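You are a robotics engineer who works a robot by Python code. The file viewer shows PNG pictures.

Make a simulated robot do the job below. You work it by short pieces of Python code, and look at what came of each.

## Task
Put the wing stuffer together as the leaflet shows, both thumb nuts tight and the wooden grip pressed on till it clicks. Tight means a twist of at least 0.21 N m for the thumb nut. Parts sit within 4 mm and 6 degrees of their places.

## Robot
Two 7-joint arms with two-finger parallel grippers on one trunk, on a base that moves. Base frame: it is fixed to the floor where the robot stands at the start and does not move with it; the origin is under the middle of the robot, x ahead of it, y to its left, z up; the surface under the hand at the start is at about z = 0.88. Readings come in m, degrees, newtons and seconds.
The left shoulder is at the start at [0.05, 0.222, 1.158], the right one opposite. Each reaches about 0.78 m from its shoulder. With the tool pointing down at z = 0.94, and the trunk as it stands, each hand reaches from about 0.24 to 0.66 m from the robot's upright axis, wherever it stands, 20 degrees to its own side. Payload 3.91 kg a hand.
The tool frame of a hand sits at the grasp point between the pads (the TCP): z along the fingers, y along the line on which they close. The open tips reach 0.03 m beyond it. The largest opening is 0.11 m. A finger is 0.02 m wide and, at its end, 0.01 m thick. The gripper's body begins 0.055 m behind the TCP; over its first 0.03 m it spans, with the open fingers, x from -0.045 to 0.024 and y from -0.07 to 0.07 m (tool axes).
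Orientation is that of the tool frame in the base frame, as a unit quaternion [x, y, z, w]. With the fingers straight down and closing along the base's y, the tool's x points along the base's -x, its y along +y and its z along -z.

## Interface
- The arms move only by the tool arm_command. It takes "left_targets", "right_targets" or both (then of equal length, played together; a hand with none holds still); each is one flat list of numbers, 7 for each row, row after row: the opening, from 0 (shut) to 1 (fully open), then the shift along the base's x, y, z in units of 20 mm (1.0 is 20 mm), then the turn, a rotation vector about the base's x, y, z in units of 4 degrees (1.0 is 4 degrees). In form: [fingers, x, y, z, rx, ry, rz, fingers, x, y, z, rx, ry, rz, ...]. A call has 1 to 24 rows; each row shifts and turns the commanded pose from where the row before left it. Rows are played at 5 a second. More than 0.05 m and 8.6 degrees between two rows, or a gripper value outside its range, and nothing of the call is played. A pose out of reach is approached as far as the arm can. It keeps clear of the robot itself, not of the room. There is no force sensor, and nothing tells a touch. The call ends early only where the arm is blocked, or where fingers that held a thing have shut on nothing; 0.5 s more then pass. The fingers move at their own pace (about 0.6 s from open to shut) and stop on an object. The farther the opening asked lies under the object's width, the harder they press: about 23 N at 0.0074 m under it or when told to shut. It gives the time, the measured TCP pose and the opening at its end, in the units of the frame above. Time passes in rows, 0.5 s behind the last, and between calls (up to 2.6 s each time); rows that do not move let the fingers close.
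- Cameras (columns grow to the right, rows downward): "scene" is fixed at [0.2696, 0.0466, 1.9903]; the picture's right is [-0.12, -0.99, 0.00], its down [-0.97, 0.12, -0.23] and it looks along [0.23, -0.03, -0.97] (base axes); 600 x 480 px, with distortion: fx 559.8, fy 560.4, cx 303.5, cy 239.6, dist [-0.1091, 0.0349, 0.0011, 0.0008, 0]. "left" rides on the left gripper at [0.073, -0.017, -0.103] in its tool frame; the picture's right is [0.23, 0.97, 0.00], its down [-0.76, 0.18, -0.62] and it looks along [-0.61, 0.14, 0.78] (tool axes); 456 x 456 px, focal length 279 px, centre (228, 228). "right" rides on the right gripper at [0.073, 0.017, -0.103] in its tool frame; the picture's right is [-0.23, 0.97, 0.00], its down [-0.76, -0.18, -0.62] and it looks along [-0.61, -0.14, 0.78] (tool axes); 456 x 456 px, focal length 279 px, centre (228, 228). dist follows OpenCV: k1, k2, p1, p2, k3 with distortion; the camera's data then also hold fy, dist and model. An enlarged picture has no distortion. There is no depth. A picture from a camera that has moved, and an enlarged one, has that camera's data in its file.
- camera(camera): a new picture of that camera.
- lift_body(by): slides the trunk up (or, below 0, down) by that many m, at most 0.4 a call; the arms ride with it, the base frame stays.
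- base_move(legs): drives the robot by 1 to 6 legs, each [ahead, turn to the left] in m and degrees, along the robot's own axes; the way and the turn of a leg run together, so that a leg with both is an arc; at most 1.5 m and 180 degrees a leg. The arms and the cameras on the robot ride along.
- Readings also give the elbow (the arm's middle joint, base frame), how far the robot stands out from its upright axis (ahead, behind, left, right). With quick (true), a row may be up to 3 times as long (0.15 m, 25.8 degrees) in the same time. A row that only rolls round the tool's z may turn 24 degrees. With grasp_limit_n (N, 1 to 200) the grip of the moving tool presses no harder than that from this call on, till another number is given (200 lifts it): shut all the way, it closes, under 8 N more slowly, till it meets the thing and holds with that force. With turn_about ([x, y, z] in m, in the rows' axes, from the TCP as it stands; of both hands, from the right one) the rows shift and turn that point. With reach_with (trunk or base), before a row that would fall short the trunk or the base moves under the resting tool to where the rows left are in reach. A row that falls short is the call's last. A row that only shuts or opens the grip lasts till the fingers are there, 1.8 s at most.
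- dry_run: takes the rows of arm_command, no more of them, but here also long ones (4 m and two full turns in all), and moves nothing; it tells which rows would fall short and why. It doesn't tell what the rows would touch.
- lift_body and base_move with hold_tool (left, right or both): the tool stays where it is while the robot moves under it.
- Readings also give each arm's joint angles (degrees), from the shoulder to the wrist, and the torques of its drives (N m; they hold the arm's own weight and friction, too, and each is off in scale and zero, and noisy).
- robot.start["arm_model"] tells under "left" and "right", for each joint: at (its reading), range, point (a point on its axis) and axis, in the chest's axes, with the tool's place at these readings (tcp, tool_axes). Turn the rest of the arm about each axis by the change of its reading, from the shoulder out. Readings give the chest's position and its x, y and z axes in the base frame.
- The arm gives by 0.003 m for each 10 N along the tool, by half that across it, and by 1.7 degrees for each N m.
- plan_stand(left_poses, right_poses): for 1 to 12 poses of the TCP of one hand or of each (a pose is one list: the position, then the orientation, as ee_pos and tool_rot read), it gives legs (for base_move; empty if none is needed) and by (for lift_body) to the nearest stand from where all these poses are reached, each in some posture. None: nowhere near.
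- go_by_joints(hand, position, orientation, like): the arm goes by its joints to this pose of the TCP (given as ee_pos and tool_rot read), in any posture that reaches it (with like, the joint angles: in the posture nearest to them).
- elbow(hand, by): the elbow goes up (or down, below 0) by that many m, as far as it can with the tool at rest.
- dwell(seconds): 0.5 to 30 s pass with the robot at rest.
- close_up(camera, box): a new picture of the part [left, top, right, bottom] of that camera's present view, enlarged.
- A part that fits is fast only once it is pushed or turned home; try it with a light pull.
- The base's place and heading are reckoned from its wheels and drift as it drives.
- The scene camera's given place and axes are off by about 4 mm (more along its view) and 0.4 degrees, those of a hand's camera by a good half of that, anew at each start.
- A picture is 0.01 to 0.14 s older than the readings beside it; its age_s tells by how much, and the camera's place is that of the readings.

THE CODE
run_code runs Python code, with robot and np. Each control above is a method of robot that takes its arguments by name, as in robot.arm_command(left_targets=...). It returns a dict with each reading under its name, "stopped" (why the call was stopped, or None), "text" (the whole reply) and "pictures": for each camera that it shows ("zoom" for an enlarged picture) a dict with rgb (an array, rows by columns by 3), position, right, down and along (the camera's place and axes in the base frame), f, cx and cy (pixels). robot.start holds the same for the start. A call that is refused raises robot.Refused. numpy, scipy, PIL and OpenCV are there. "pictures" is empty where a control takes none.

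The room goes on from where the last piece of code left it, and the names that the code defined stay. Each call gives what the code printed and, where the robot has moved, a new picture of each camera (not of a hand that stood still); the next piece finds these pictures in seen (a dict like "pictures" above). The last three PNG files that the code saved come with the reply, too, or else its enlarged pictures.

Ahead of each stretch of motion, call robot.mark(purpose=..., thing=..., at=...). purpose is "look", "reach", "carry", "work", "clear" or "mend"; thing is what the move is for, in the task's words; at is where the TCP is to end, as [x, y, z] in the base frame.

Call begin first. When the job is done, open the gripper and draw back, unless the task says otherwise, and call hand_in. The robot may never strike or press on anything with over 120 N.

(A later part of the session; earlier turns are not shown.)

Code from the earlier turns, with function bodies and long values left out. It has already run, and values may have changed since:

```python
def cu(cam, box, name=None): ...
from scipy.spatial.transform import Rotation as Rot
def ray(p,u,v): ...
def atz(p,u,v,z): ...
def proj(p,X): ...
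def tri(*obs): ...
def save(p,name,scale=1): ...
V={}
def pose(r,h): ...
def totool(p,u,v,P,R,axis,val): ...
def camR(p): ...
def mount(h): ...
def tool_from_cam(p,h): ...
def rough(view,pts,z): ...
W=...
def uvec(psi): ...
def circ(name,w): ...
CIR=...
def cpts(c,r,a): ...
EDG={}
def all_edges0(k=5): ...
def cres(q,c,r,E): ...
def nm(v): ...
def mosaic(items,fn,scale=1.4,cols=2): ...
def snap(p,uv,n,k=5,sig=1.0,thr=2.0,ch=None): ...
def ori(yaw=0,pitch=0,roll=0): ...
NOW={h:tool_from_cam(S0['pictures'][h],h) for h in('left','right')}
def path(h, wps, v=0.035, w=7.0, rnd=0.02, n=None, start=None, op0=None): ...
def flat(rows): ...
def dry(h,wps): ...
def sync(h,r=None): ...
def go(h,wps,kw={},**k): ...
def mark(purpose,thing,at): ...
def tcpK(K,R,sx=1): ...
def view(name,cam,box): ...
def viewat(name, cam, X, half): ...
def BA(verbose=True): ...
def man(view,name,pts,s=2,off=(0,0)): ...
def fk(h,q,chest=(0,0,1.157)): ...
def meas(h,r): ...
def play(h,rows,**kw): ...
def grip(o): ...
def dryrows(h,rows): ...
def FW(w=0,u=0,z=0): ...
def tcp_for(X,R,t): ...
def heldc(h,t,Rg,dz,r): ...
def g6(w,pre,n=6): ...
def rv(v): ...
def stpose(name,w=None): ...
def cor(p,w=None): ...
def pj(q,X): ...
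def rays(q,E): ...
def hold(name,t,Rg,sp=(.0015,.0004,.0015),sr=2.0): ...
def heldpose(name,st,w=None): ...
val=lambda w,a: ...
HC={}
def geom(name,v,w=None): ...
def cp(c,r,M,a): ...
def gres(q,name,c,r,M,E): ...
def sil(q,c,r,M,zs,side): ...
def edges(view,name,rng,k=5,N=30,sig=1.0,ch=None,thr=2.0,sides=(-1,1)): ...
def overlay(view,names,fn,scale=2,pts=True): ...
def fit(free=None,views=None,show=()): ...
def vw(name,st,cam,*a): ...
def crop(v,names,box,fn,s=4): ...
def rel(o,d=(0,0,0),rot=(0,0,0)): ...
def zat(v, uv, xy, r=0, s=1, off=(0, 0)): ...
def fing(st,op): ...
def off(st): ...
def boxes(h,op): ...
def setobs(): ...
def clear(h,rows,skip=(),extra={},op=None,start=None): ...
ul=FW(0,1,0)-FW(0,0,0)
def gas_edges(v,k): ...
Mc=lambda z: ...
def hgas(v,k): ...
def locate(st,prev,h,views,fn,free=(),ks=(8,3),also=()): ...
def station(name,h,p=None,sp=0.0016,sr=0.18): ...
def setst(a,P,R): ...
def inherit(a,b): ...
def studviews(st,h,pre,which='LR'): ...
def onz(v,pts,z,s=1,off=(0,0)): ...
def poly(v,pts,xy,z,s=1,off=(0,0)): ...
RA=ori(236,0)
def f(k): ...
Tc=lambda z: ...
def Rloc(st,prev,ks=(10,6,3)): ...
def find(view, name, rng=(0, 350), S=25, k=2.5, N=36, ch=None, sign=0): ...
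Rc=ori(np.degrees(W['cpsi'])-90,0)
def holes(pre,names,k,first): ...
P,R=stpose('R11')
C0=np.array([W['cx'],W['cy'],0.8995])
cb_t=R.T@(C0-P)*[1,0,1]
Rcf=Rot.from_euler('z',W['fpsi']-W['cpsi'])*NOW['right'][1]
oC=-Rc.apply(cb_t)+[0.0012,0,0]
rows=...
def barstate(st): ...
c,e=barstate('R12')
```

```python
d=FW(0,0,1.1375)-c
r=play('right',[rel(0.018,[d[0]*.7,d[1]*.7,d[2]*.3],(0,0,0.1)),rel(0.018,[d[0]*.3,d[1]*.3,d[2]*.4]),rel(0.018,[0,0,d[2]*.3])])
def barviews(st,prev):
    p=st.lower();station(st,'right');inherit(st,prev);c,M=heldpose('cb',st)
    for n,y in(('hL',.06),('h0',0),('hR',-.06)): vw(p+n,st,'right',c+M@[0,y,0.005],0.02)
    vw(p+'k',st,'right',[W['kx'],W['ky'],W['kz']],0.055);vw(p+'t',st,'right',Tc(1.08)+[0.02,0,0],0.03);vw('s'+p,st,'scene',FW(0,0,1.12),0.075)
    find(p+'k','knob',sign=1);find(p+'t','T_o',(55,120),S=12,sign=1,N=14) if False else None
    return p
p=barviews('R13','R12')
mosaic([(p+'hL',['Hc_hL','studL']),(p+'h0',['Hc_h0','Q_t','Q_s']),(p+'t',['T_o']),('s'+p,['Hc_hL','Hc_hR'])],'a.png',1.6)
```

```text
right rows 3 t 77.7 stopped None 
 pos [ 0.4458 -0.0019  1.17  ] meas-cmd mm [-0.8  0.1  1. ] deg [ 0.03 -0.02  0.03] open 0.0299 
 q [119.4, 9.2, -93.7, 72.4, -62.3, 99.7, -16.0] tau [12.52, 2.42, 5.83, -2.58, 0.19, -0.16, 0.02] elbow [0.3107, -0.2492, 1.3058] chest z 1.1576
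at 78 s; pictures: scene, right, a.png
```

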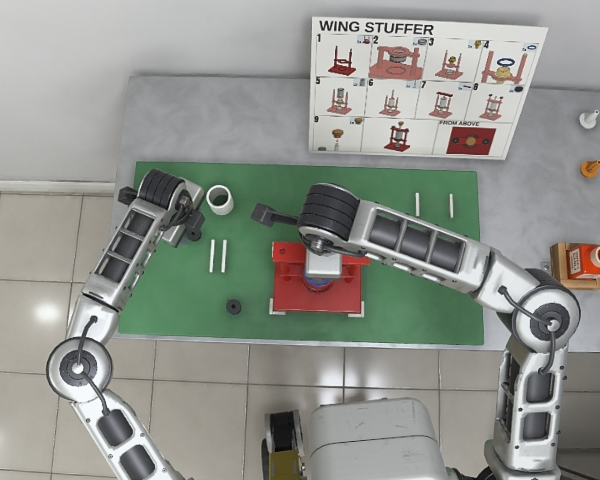

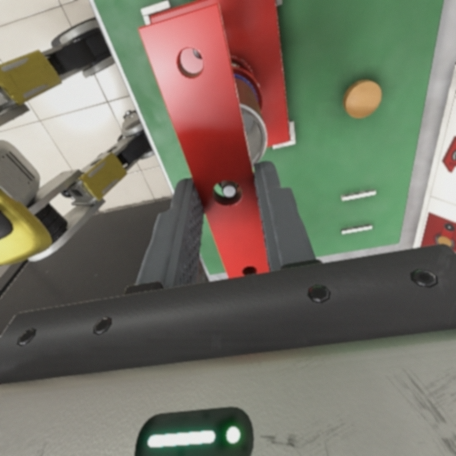

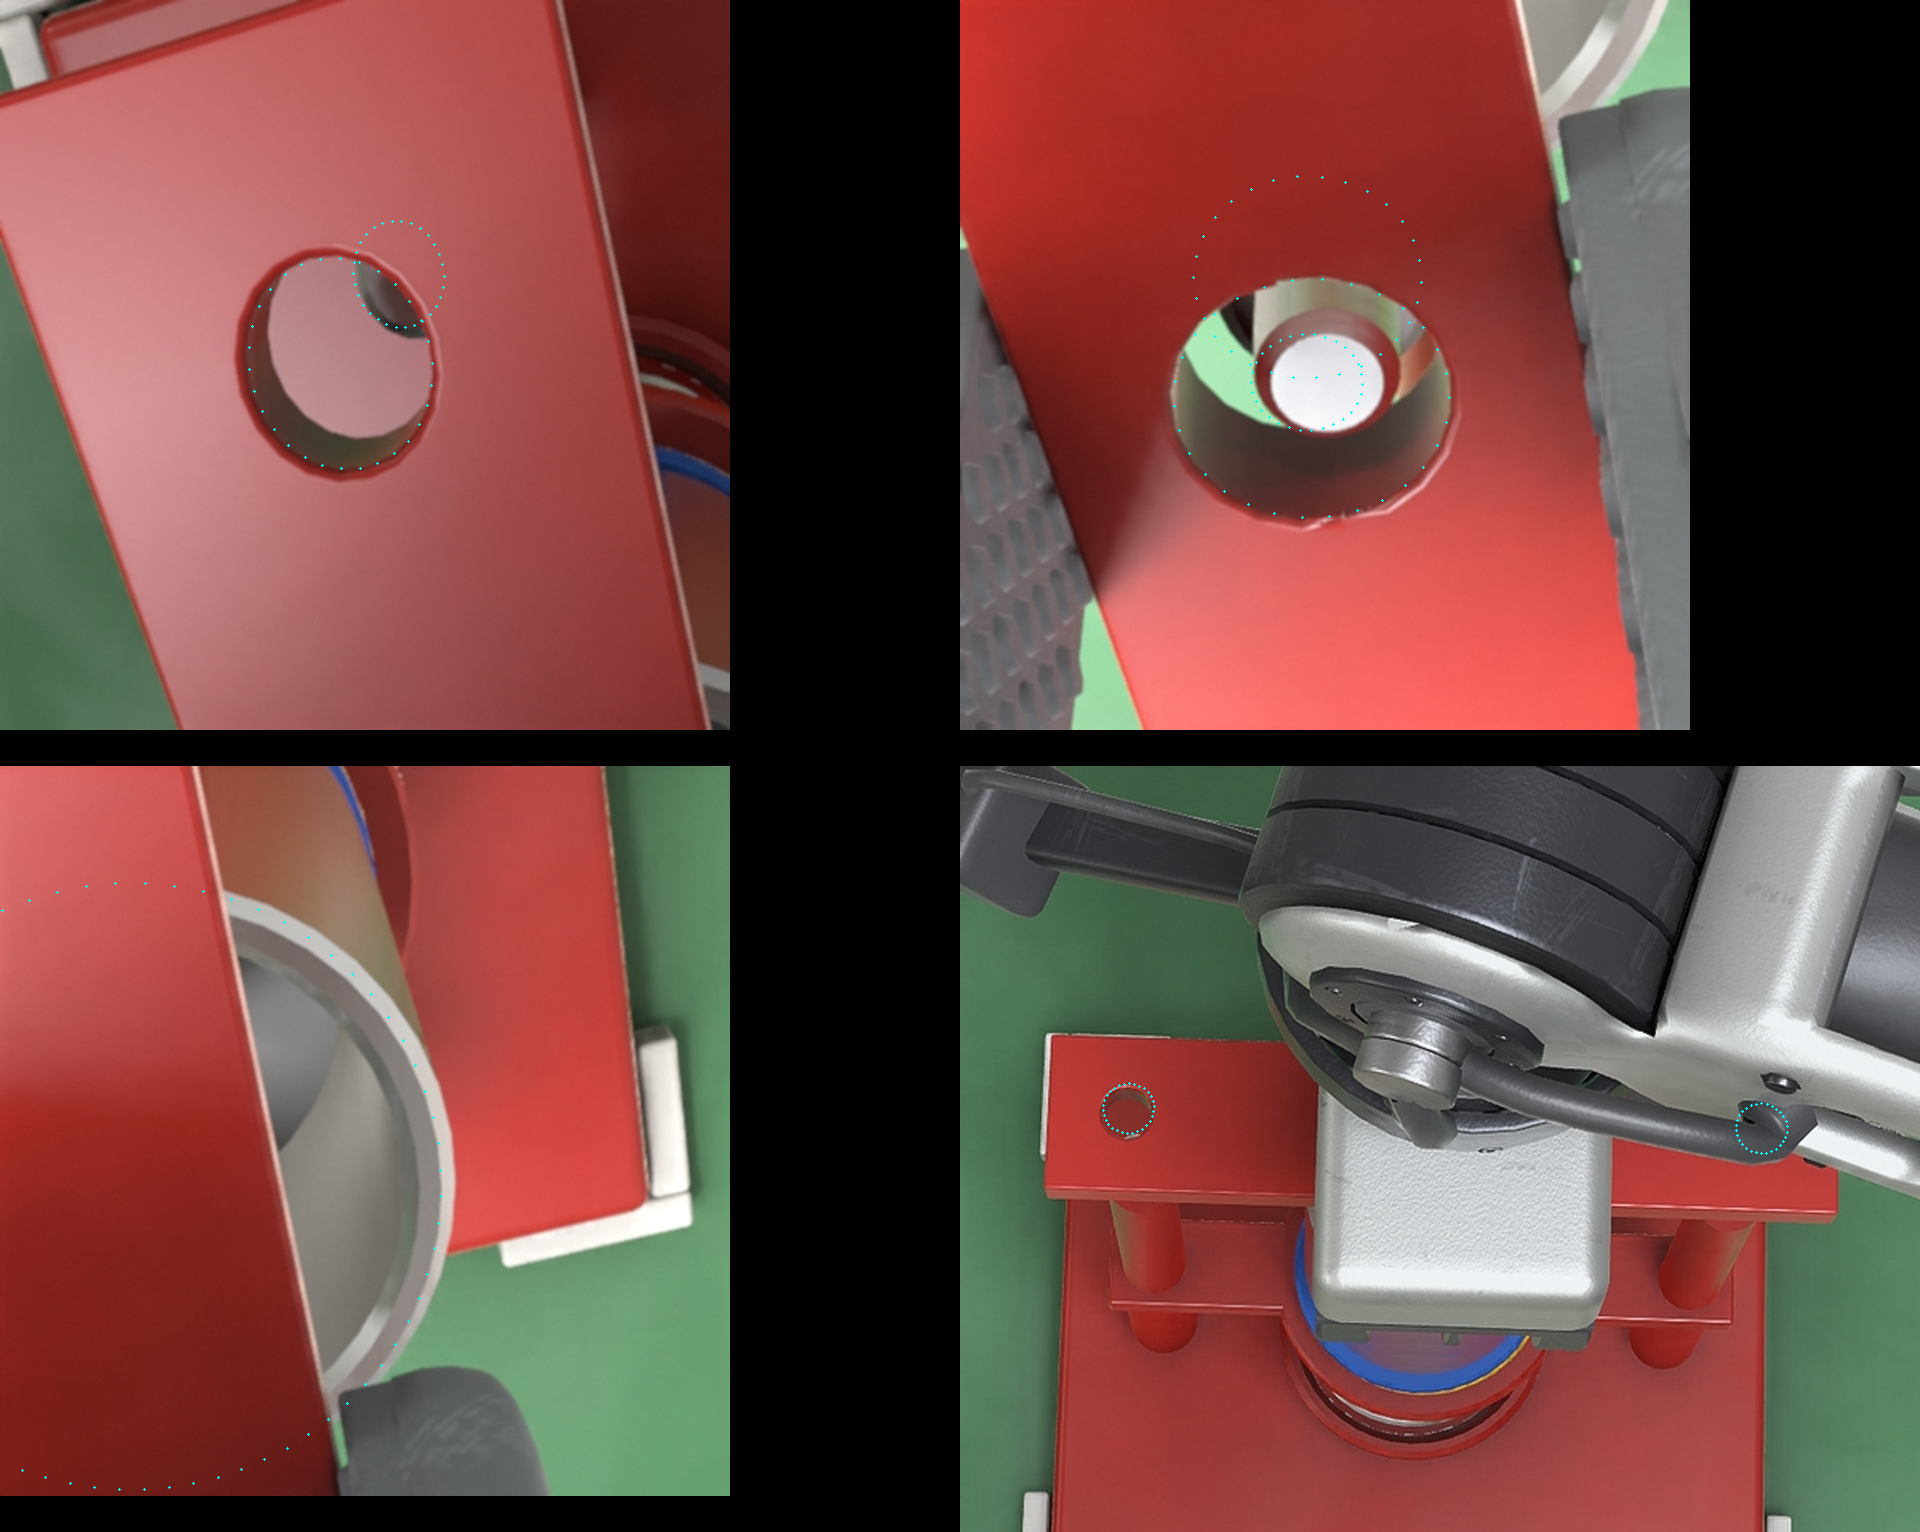

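```python
find('r13h0','Q_t',sign=1);find('r13t','T_o',(55,120),S=12,sign=1,N=14);find('sr13','Hc_hL',S=4,k=2)
fit(['st_R13_*'],['R13'],None);edges('r13t','T_o',(55,130),3,14);edges('r13h0','Q_t',(0,350),3);fit(['st_R13_*'],['R13'],())
c,e=barstate('R13')
d=np.array([W['qx'],W['qy'],0])-c
r=play('right',[rel(0.018,[d[0]*.65,d[1]*.65,-0.0022])])
p=barviews('R14','R13');find(p+'h0','Q_t',sign=1);fit(['st_R14_*'],['R14'],None);edges(p+'t','T_o',(55,130),5,14);edges(p+'h0','Q_t',(0,350),3);find('s'+p,'Hc_hL',S=3,k=2);fit(['st_R14_*'],['R14'],())
c,e=barstate('R14')
mosaic([(p+'h0',['Hc_h0','Q_t']),nm(p+'t'),nm('s'+p)],'a.png',1.1,3)
```

```text
st_R13_ [-0.3 -0.1  0. ] [-0.17  0.1   0.17] sd [0.1 0.1 0.2]
{}
bar [ 0.4459 -0.0012  1.1379] off mm [-0.95  0.65] rot [-0.12  0.8   0.1 ]
right rows 1 t 78.2 stopped None 
 pos [ 0.4466 -0.0033  1.1678] meas-cmd mm [-0.7 -1.   1. ] deg [0.03 0.03 0.07] open 0.0299 
 q [119.2, 9.5, -93.8, 73.0, -62.5, 99.4, -15.9] tau [12.42, 2.19, 6.04, -2.78, 0.2, -0.19, 0.08] elbow [0.3093, -0.2498, 1.2989] chest z 1.1576

st_R14_ [-0.7  1.   0.1] [-0.09 -0.06  0.02] sd [0.1 0.1 0.2]
{}
bar [ 0.4459 -0.0018  1.1354] off mm [-0.93  0.14] rot [-0.05  0.73  0.03]
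at 78 s; pictures: scene, a.png
```

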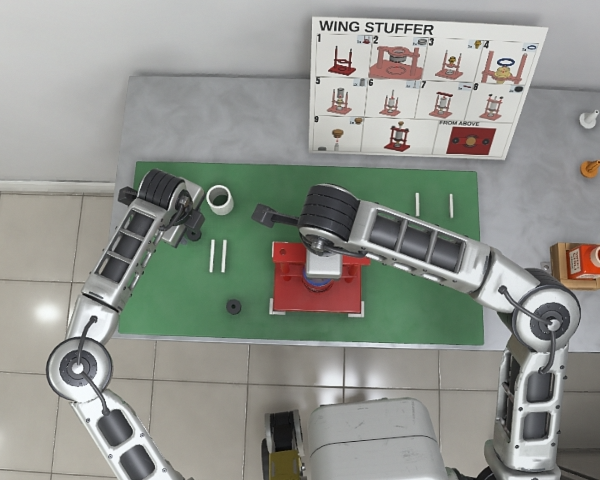

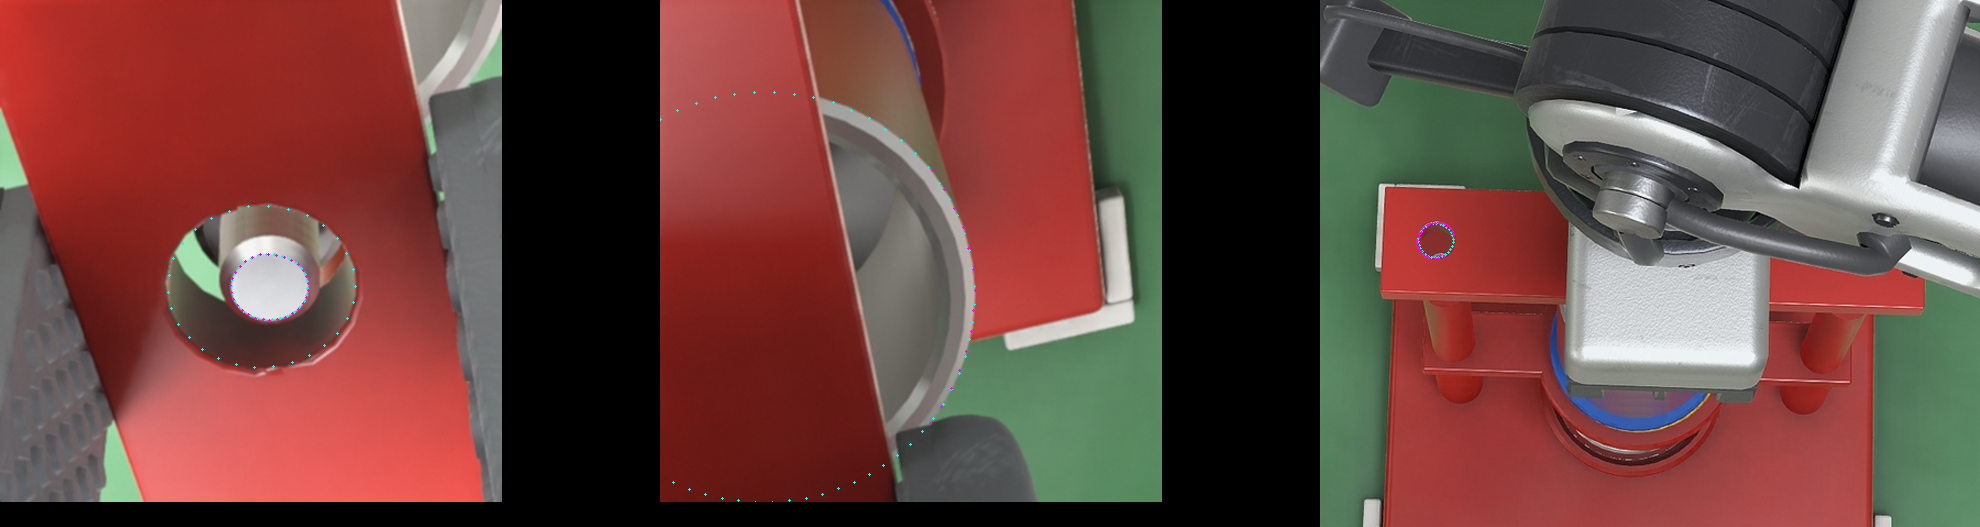

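```python
r=play('right',[rel(0.018,[0.0008,0,-0.0003]),rel(0.018,[0,0,-0.002]),rel(0.018,[0,0,-0.004])])
def barloc(st,prev,stud=False):
    p=barviews(st,prev);find(p+'t','T_o',(60,130),S=12,sign=1,N=14);find('s'+p,'Hc_hL',S=4,k=2);fit(['st_%s_*'%st],[st],None);edges(p+'t','T_o',(60,130),4,14)
    vw(p+'q',st,'right',[W['qx'],W['qy'],1.14],0.02);find(p+'q','Q_t',sign=1);fit(['st_%s_*'%st],[st],());return (p,)+barstate(st)
p,c,e=barloc('R15','R14')
if c[2]<1.131:
    d=FW(0,0,1.1115)-c
    r=play('right',[rel(0.018,[d[0]*.4,d[1]*.4,d[2]*.3]),rel(0.018,[d[0]*.3,d[1]*.3,d[2]*.4]),rel(0.018,[0,0,d[2]*.3])])
    p,c,e=barloc('R16','R15')
mosaic([(p+'hL',['Hc_hL','studL']),(p+'q',['Hc_h0','Q_t','Q_s']),nm(p+'t'),('s'+p,['Hc_hL','Hc_hR','studL','studR'])],'a.png',1.6)
```

```text
right rows 3 t 79.1 stopped None 
 pos [ 0.4478 -0.0032  1.1598] meas-cmd mm [-0.2 -0.9 -0.7] deg [0.06 0.03 0.12] open 0.0299 
 q [118.5, 9.6, -94.1, 73.5, -63.0, 98.6, -15.8] tau [12.67, 2.31, 6.13, -2.55, 0.16, -0.2, 0.08] elbow [0.3128, -0.2528, 1.2994] chest z 1.1576

st_R15_ [-0.6  0.1  1.2] [-0.08 -0.09 -0.12] sd [0.1 0.1 0.2]
{}
bar [ 0.4475 -0.0024  1.1291] off mm [ 0.64 -0.47] rot [ 0.02  0.69 -0.04]
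right rows 3 t 80.1 stopped None 
 pos [ 0.4471 -0.0032  1.143 ] meas-cmd mm [-0.4 -1.2  0.1] deg [0.08 0.01 0.07] open 0.0299 
 q [117.1, 10.4, -94.8, 76.0, -64.0, 96.6, -14.7] tau [12.72, 2.04, 6.23, -2.47, 0.16, -0.14, 0.06] elbow [0.3148, -0.2582, 1.2923] chest z 1.1576

st_R16_ [-0.5  0.4  2.9] [0.04 0.22 0.17] sd [0.1 0.1 0.2]
{('r16t', 'T_o'): 2.6}
bar [ 0.4467 -0.0022  1.1131] off mm [-0.14 -0.36] rot [0.12 0.93 0.16]
at 80 s; pictures: scene, right, a.png
```

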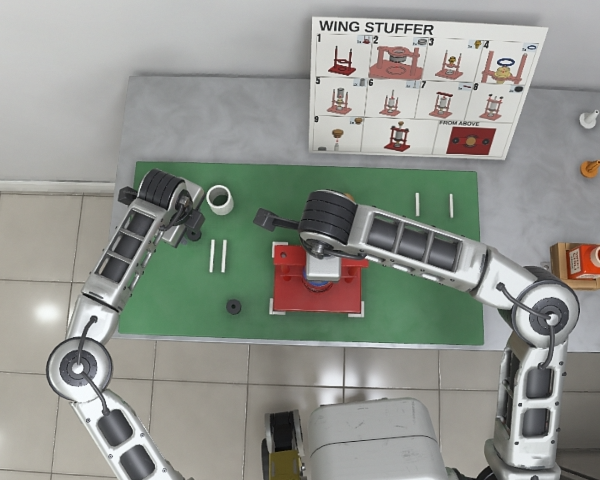

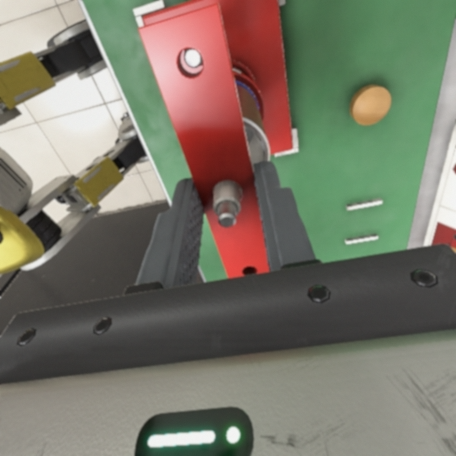

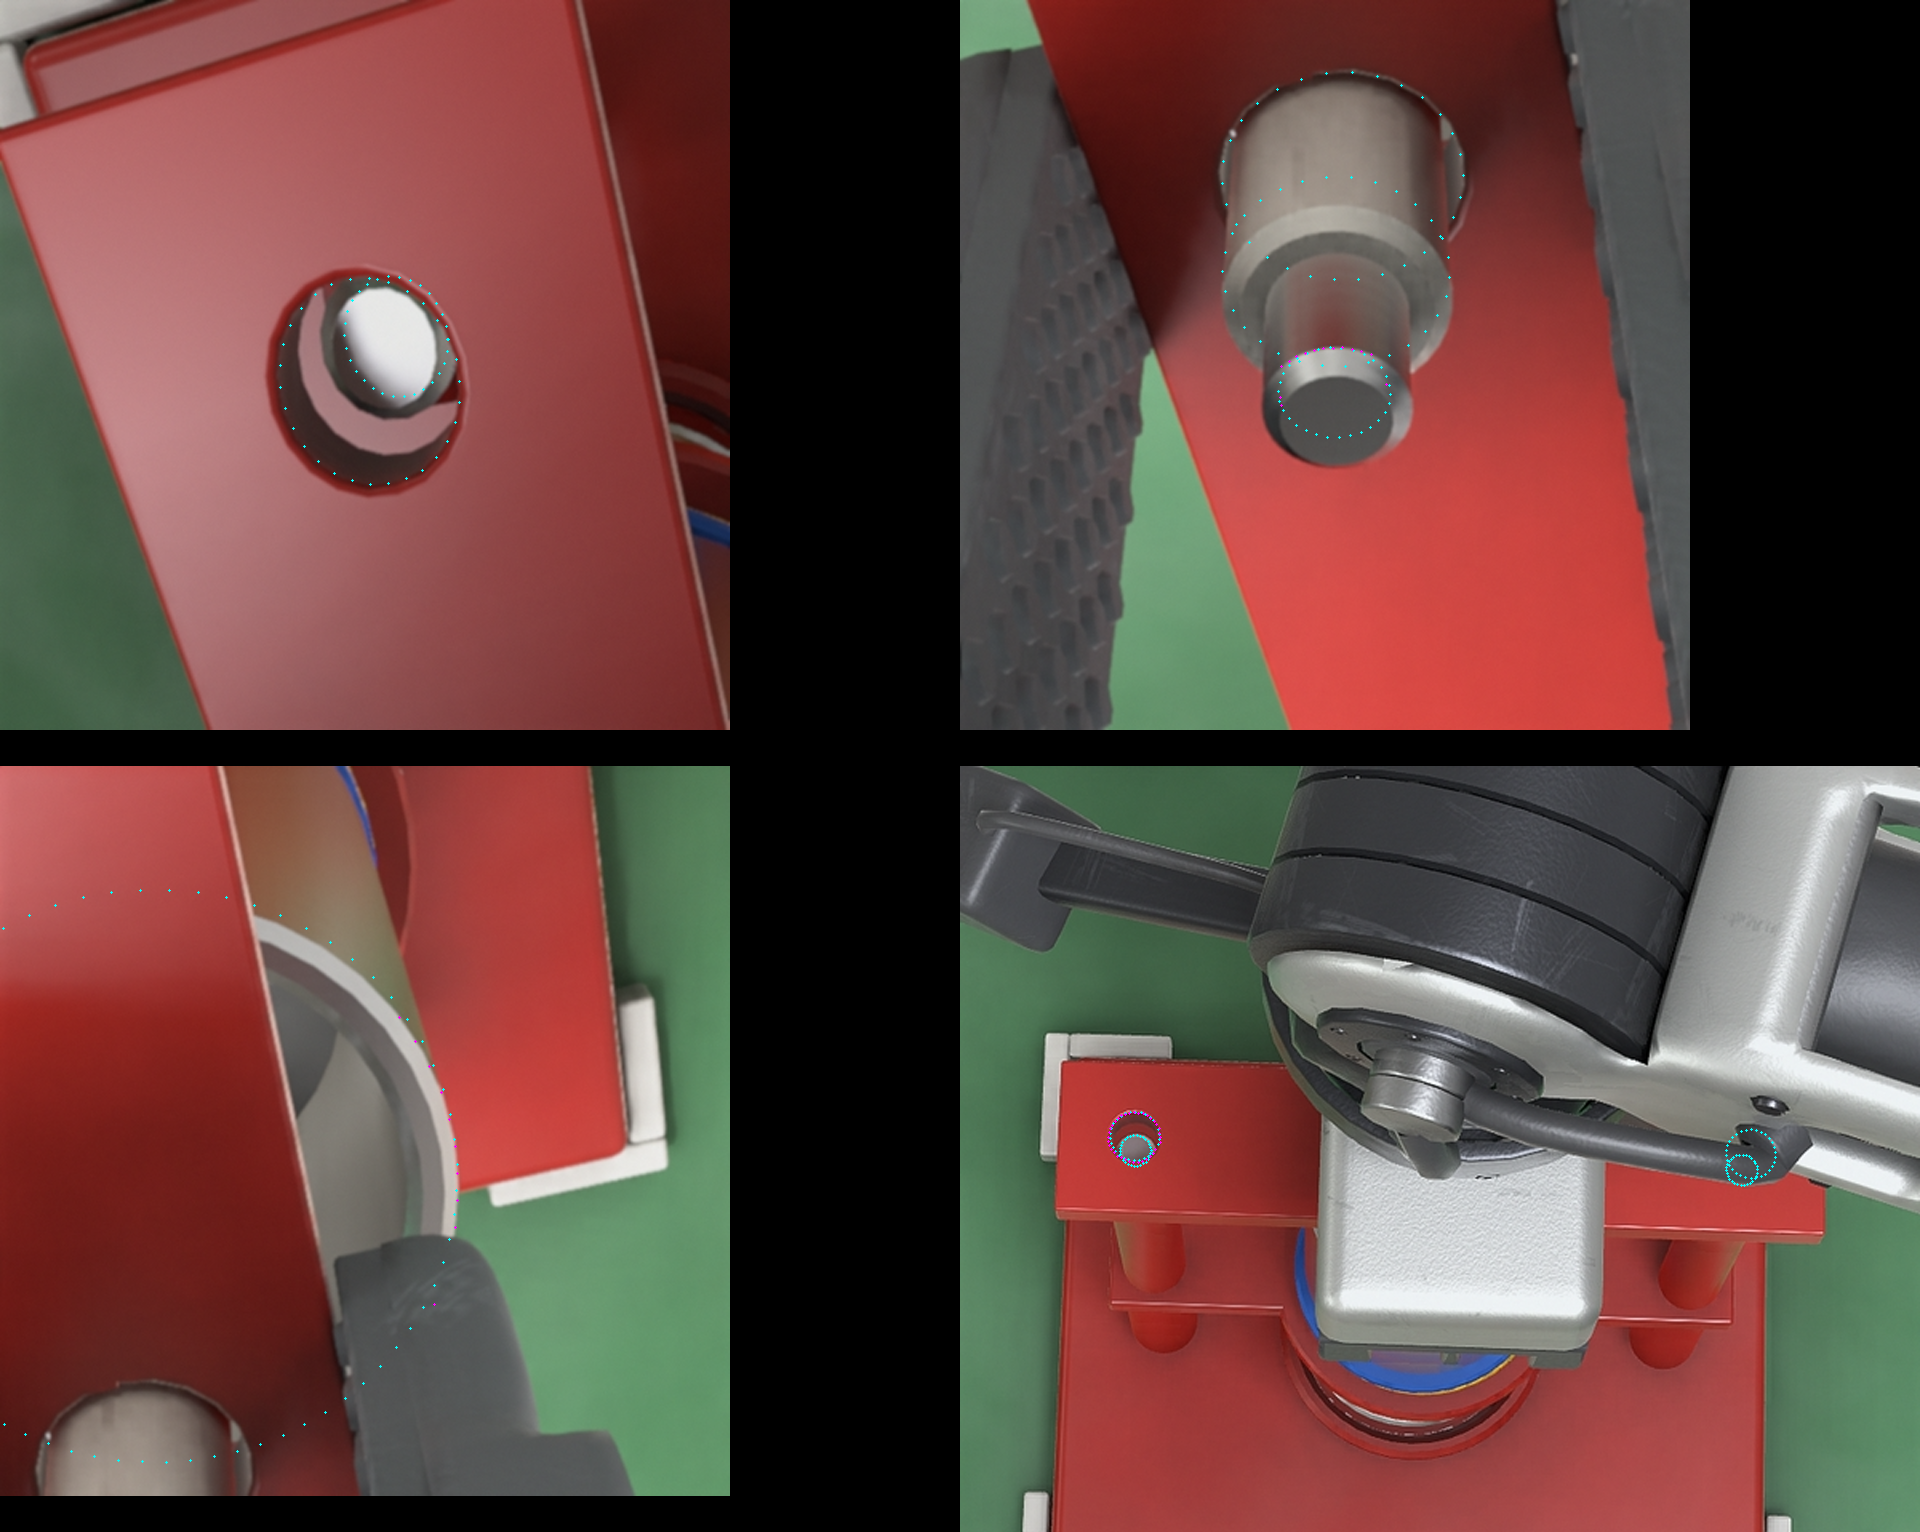

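```python
man('r16q','Q_t',[(1280,422),(1336,377),(1392,420),(1336,465),(1297,390),(1376,390)],1.6,(960,0));find('r16hL','studL',(0,350),sign=1,S=14);EDG.pop(('r16t','T_o'))
fit(['st_R16_*'],['R16'],None);edges('r16t','T_o',(95,150),5,14);edges('r16q','Q_t',(100,260),3);edges('r16k','knob',(0,350),3)
fit(['st_R16_*'],['R16'],());c,e=barstate('R16')
mosaic([nm('r16hL'),nm('r16q'),nm('r16t')],'a.png',1.3,3)
```

```text
st_R16_ [-0.6  0.6  0.5] [ 0.05 -0.08 -0.22] sd [0.1 0.1 0.1]
{}
bar [ 0.4468 -0.0021  1.1106] off mm [-0.08 -0.23] rot [ 0.12  0.64 -0.23]
at 80 s; pictures: a.png
```

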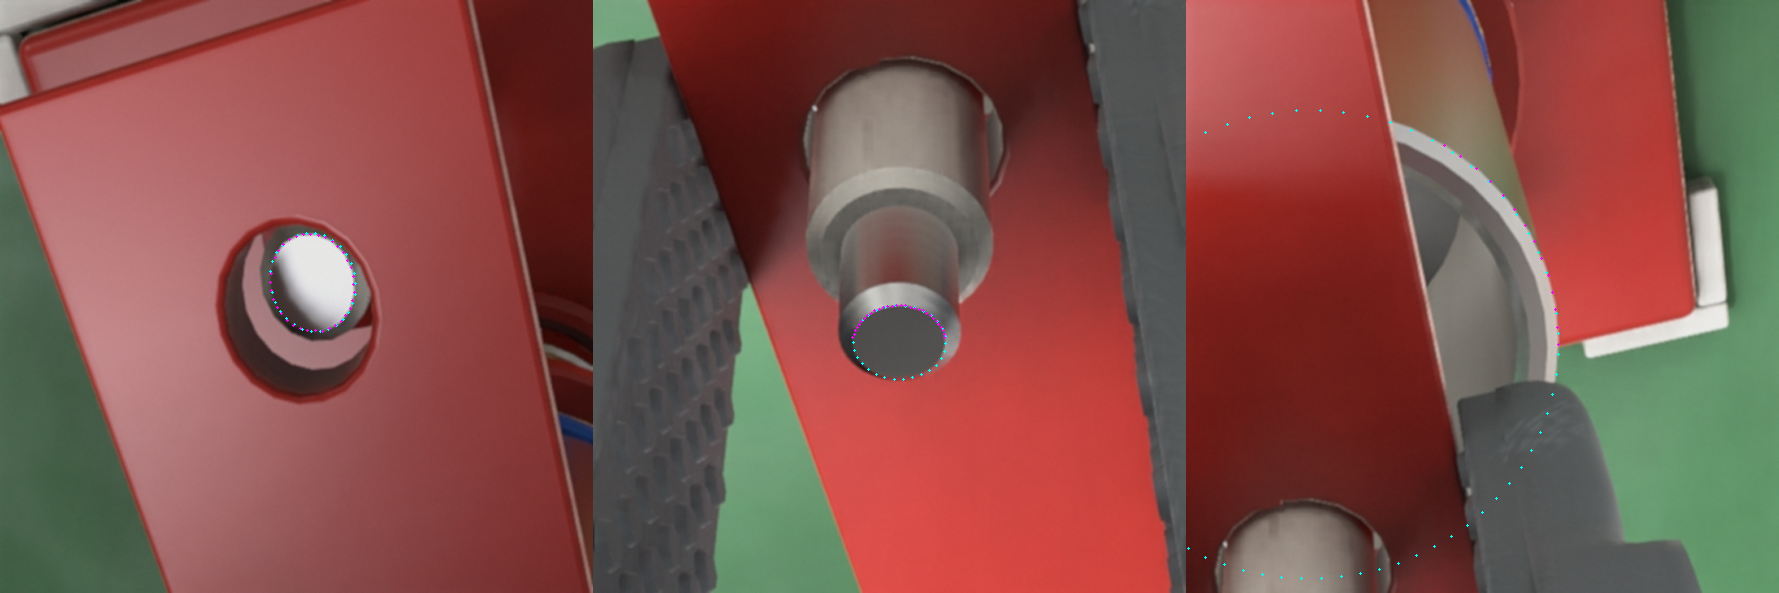

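```python
r=play('right',[rel(0.018,[0,0.0001,-0.002],(0,0,0.12)),rel(0.018,[0,0,-0.003]),rel(0.018,[0,0,-0.003])])
def barloc2(st,prev):
    p=barviews(st,prev);vw(p+'s',st,'right',FW(0,.06,1.108),0.02);vw(p+'q',st,'right',[W['qx'],W['qy'],1.14],0.02)
    find(p+'s','studL',sign=1,S=16);fit(['st_%s_*'%st],[st],None);edges(p+'t','T_o',(110,150),5,14);fit(['st_%s_*'%st],[st],());return (p,)+barstate(st)
p,c,e=barloc2('R17','R16')
sh=find('r17hR','Hc_hR',(90,270),S=25,sign=-1);EDG.pop(('r17hR','Hc_hR'));print('far hole shift px',sh)
if np.abs(sh).max()<=4:
    dz=1.0812-c[2]
    r=play('right',[rel(0.018,[0,0,dz*f]) for f in(.25,.3,.28,.17)])
    p,c,e=barloc2('R18','R17')
mosaic([(p+'s',['Hc_hL','studL']),(p+'q',['Hc_h0','Q_t']),(p+'hR',['Hc_hR','|studR']),('s'+p,['Hc_hL','Hc_hR','studL','studR'])],'a.png',1.5)
```

```text
right rows 3 t 81.2 stopped None 
 pos [ 0.4468 -0.0027  1.1345] meas-cmd mm [-0.7 -0.8 -0.4] deg [ 0.04  0.05 -0.04] open 0.0299 
 q [117.2, 10.6, -96.3, 76.9, -63.6, 95.0, -14.7] tau [12.49, 1.85, 6.26, -2.86, 0.2, -0.14, 0.1] elbow [0.3165, -0.2569, 1.2869] chest z 1.1577

st_R17_ [-0.8 -0.5  0.7] [ 0.27 -0.31 -0.43] sd [0.1 0.1 0.6]
{}
bar [ 0.4467 -0.0022  1.1024] off mm [-0.16 -0.26] rot [ 0.34  0.52 -0.41]
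far hole shift px [2 4]
right rows 4 t 82.5 stopped None 
 pos [ 0.4464 -0.0023  1.1138] meas-cmd mm [-1.2 -0.5  0.1] deg [ 0.07  0.05 -0.08] open 0.0299 
 q [115.3, 11.1, -97.3, 79.2, -65.1, 92.7, -13.7] tau [12.69, 1.36, 5.83, -2.79, 0.18, -0.03, 0.04] elbow [0.3183, -0.2591, 1.2833] chest z 1.1577

st_R18_ [ 0.4 -0.4  0.2] [ 0.23 -0.24 -0.41] sd [0.1 0.1 0.6]
{('r18t', 'T_o'): 1.0}
bar [ 0.447  -0.0018  1.0814] off mm [0.17 0.09] rot [ 0.34  0.58 -0.46]
at 82 s; pictures: scene, right, a.png
```

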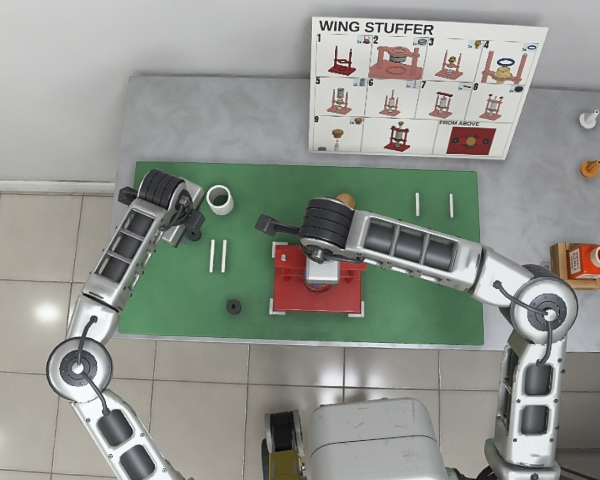

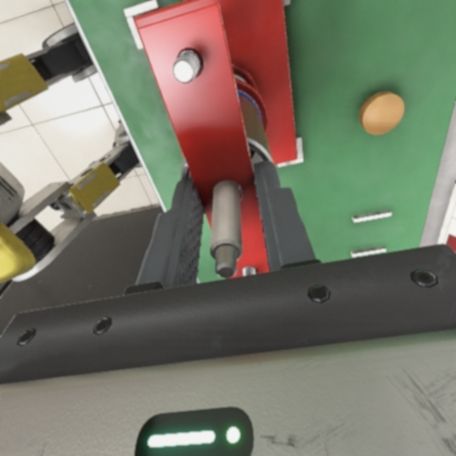

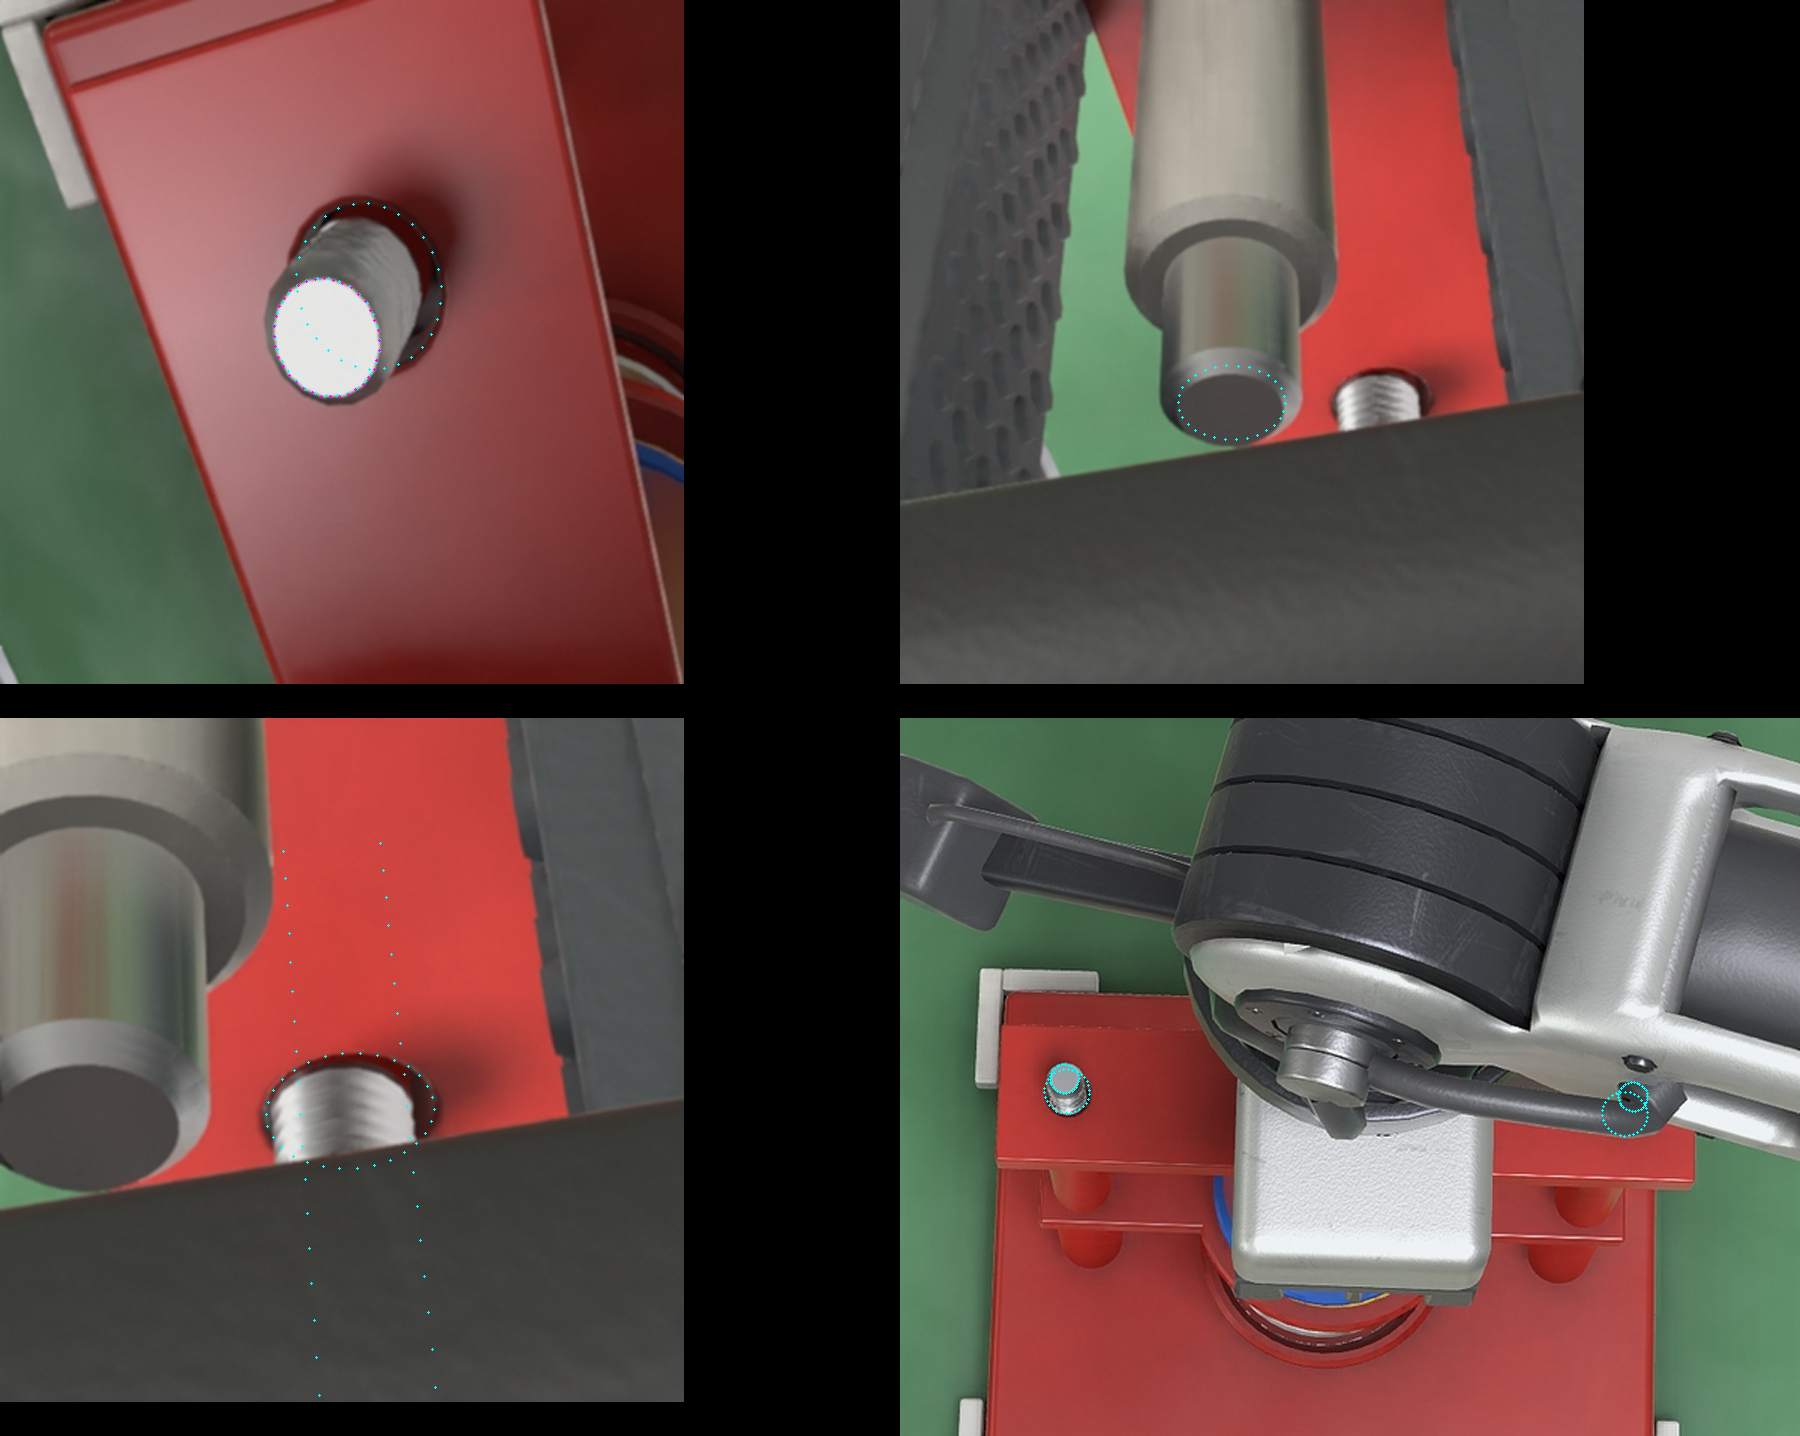

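```python
r=play('right',[rel(0.018,[0,0,-0.0016])])
park=np.array([0.53,-0.275,1.10])
mark('clear','crossbar',park)
r=play('right',grip(0.05))
P=NOW['right'][0]
rows=path('right',[(P+[0,0,0.055],None,None),(P-ul*0.11+[0.02,0,0.055],None,None),(park,None,0.056)],v=0.034,rnd=0.02)
clear('right',rows);dryrows('right',rows)
r=play('right',rows)
vw('s19','R18','scene',FW(0,0,1.1),0.06)
W.update(ux=W['fx'],uy=W['fy'],uz=1.0895);CIR.update(U_L=('fL','uz','cr1'),U_R=('fR','uz','cr1'),U_0=('f','uz','cr0'))
overlay('s19',['U_L','U_R','U_0','Q_t','studL','studR'],'a.png',2)
```

```text
right rows 1 t 82.9 stopped None 
 pos [ 0.4463 -0.0024  1.1137] meas-cmd mm [-1.2 -0.5  1.7] deg [ 0.05 -0.07 -0.08] open 0.0299 
 q [115.3, 11.2, -97.3, 79.2, -65.2, 92.6, -13.7] tau [10.65, 1.17, 4.91, -1.65, 0.12, -0.25, 0.09] elbow [0.3183, -0.2591, 1.2833] chest z 1.1578
right rows 1 t 83.5 stopped None 
 pos [ 0.4466 -0.0024  1.1119] meas-cmd mm [-0.9 -0.5 -0.2] deg [ 0.01 -0.14 -0.07] open 0.0497 
 q [115.2, 11.2, -97.4, 79.5, -65.3, 92.4, -13.5] tau [11.82, 1.88, 5.68, -2.01, 0.22, -0.16, 0.06] elbow [0.3214, -0.2613, 1.2815] chest z 1.1576
clearance mm: {'studR': (29, 'f-', 4), 'barrel': (5, 'f+', 0), 'rod': (16, 'f-', 2)}
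dry: every row is in reach
right rows 13 t 86.5 stopped None 
 pos [ 0.5286 -0.275   1.0996] meas-cmd mm [-1.4  0.  -0.4] deg [0.12 0.01 0.17] open 0.0557 
 q [112.4, 40.4, -102.3, 70.9, -74.5, 97.9, -51.1] tau [13.07, -1.17, 6.16, -1.31, 0.11, -0.23, 0.12] elbow [0.2712, -0.4005, 1.2476] chest z 1.1576
at 87 s; pictures: scene, right, a.png
```

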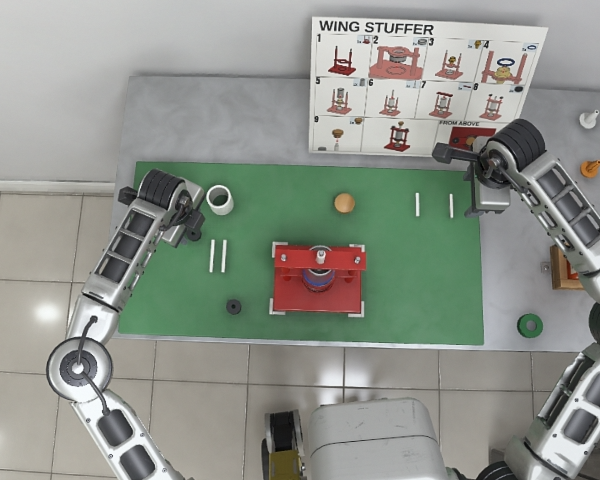

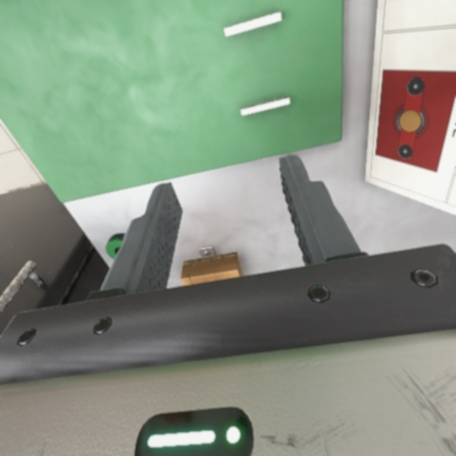

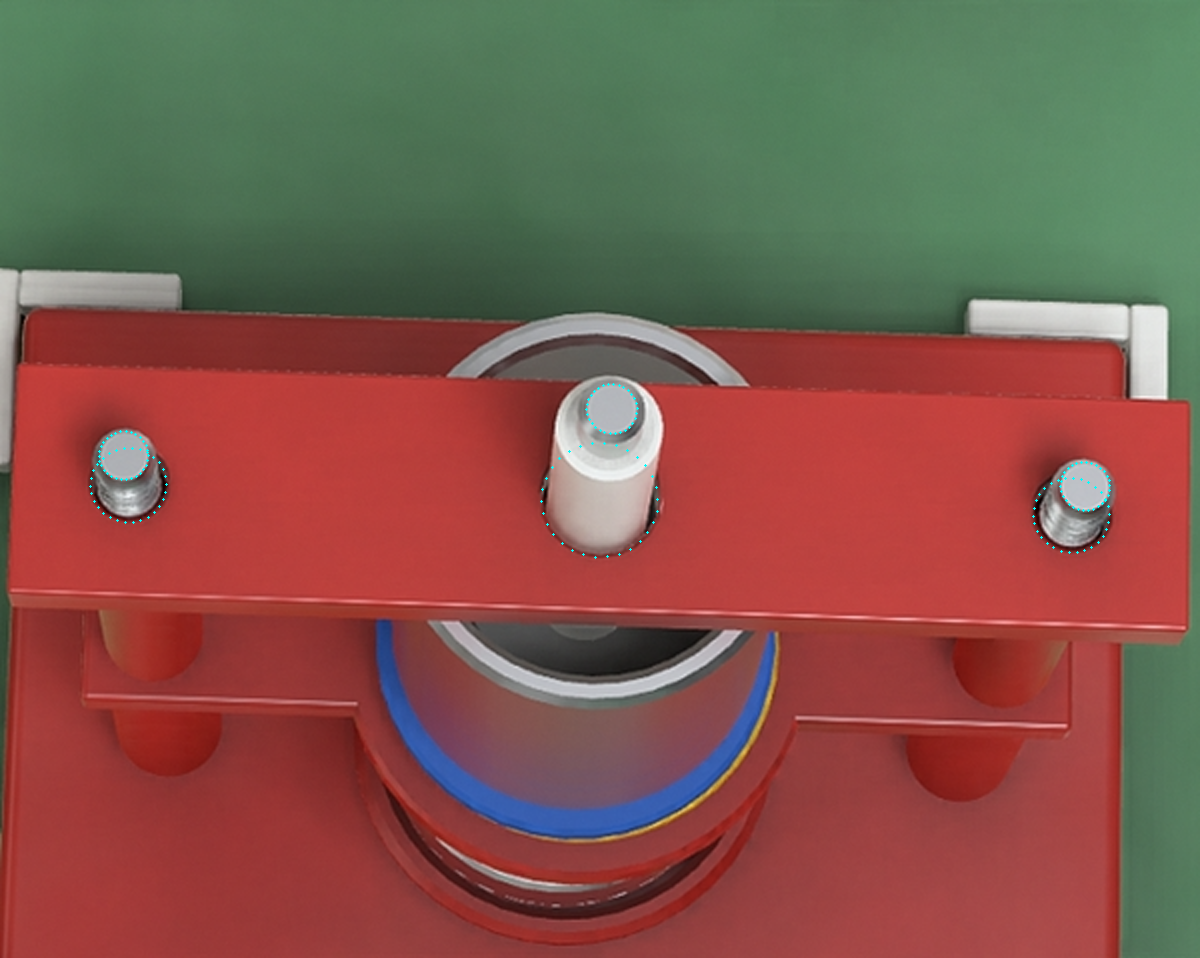

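```python
station('L17','left');vw('l17','L17','left',[W['ax'],W['ay'],0.9],0.03)
find('l17','nutA',sign=-1);fit(['st_L17_*'],['L17'],None);edges('l17','nutA',(0,350),3)
print(cor(V['l17'])['position'],cor(V['l16'])['position'])
find('l16','nutA',sign=-1);fit(['st_L16_*'],['L16'],None)
top=[(270,226),(393,218),(496,281),(536,386),(505,491),(416,558),(305,566),(207,512),(159,412),(180,303)]
X=onz('l16',top,W['az'],1.6);print(X.mean(0),(W['ax'],W['ay']));poly('l16',top,X.mean(0)[:2],W['az'],1.6)
print('bottom',zat('l16',(274,178),X[0,:2],0,1.6),zat('l16',(391,169),X[1,:2],0,1.6),zat('l16',(489,229),X[2,:2],0,1.6))
X=onz('l9n',[(1239,1183),(1160,1196)],W['az'],1.8,(821,821));print(zat('l9n',(1235,1119),X[0,:2],0,1.8,(821,821)),W['az'])
fit(['st_L17_*'],['L17'],())
o=off('L17');print(o)
PA=np.array([W['ax'],W['ay'],0.8962+W['ftip']])
mark('reach','thumb nut',PA)
dR=RA*Rot.from_matrix(stpose('L17')[1]).inv();print(np.degrees(dR.as_rotvec()))
r=go('left',[(PA+o,dR*RA,0.043)],v=0.014)
station('L18','left');inherit('L18','L17');vw('l18','L18','left',[W['ax'],W['ay'],0.9],0.036)
find('l18','nutA',sign=-1);fit(['st_L18_*'],['L18'],())
P,R=stpose('L18');print('true-wanted',P-PA,'nut in tool',R.T@(np.array([W['ax'],W['ay'],W['az']])-P))
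overlay('l18',['nutA',fing('L18',r['left_opening'])],'a.png',2)
```

```text
[0.5958 0.3005 1.0711] [0.5945 0.301  1.0716]
[0.568  0.2333 0.9077] (np.float64(0.5679376260605019), np.float64(0.233220368808295))
l16 [0.015  0.0149 0.0149 0.0149 0.015  0.015  0.015  0.015  0.0149 0.015 ] [19.6 19.5 19.4 19.8 19.9 19.5 19.6 19.5 19.2 19.5]
bottom (np.float64(0.8971), np.float64(0.0001)) (np.float64(0.8968), np.float64(0.0001)) (np.float64(0.8966), np.float64(0.0001))
(np.float64(0.8967), np.float64(0.0001)) 0.9076898072398708

st_L17_ [ 0.9 -0.8 -0.8] [-0.01 -0.01  0.  ] sd [0.3 0.5 1.2]
{}
[-0.0006 -0.      0.0015]
[-0.2033 -0.1912  0.0831]
left rows 5 t 87.9 stopped None 
 pos [0.5668 0.2338 0.9286] meas-cmd mm [-0.5  0.6  0.4] deg [ 0.31  0.01 -0.  ] open 0.0429 
 q [96.1, 30.9, -110.5, 63.6, -77.5, 76.8, 86.5] tau [15.28, -1.65, 4.96, -1.58, -0.22, -0.06, -0.05] elbow [0.3112, 0.3586, 1.1807] chest z 1.1577

st_L18_ [ 1.8 -0.3 -1.6] [ 0.   -0.01  0.  ] sd [0.3 0.6 1.1]
{}
true-wanted [0.0001 0.0006 0.    ] nut in tool [-0.0006  0.0002  0.019 ]
at 88 s; pictures: scene, left, a.png
```

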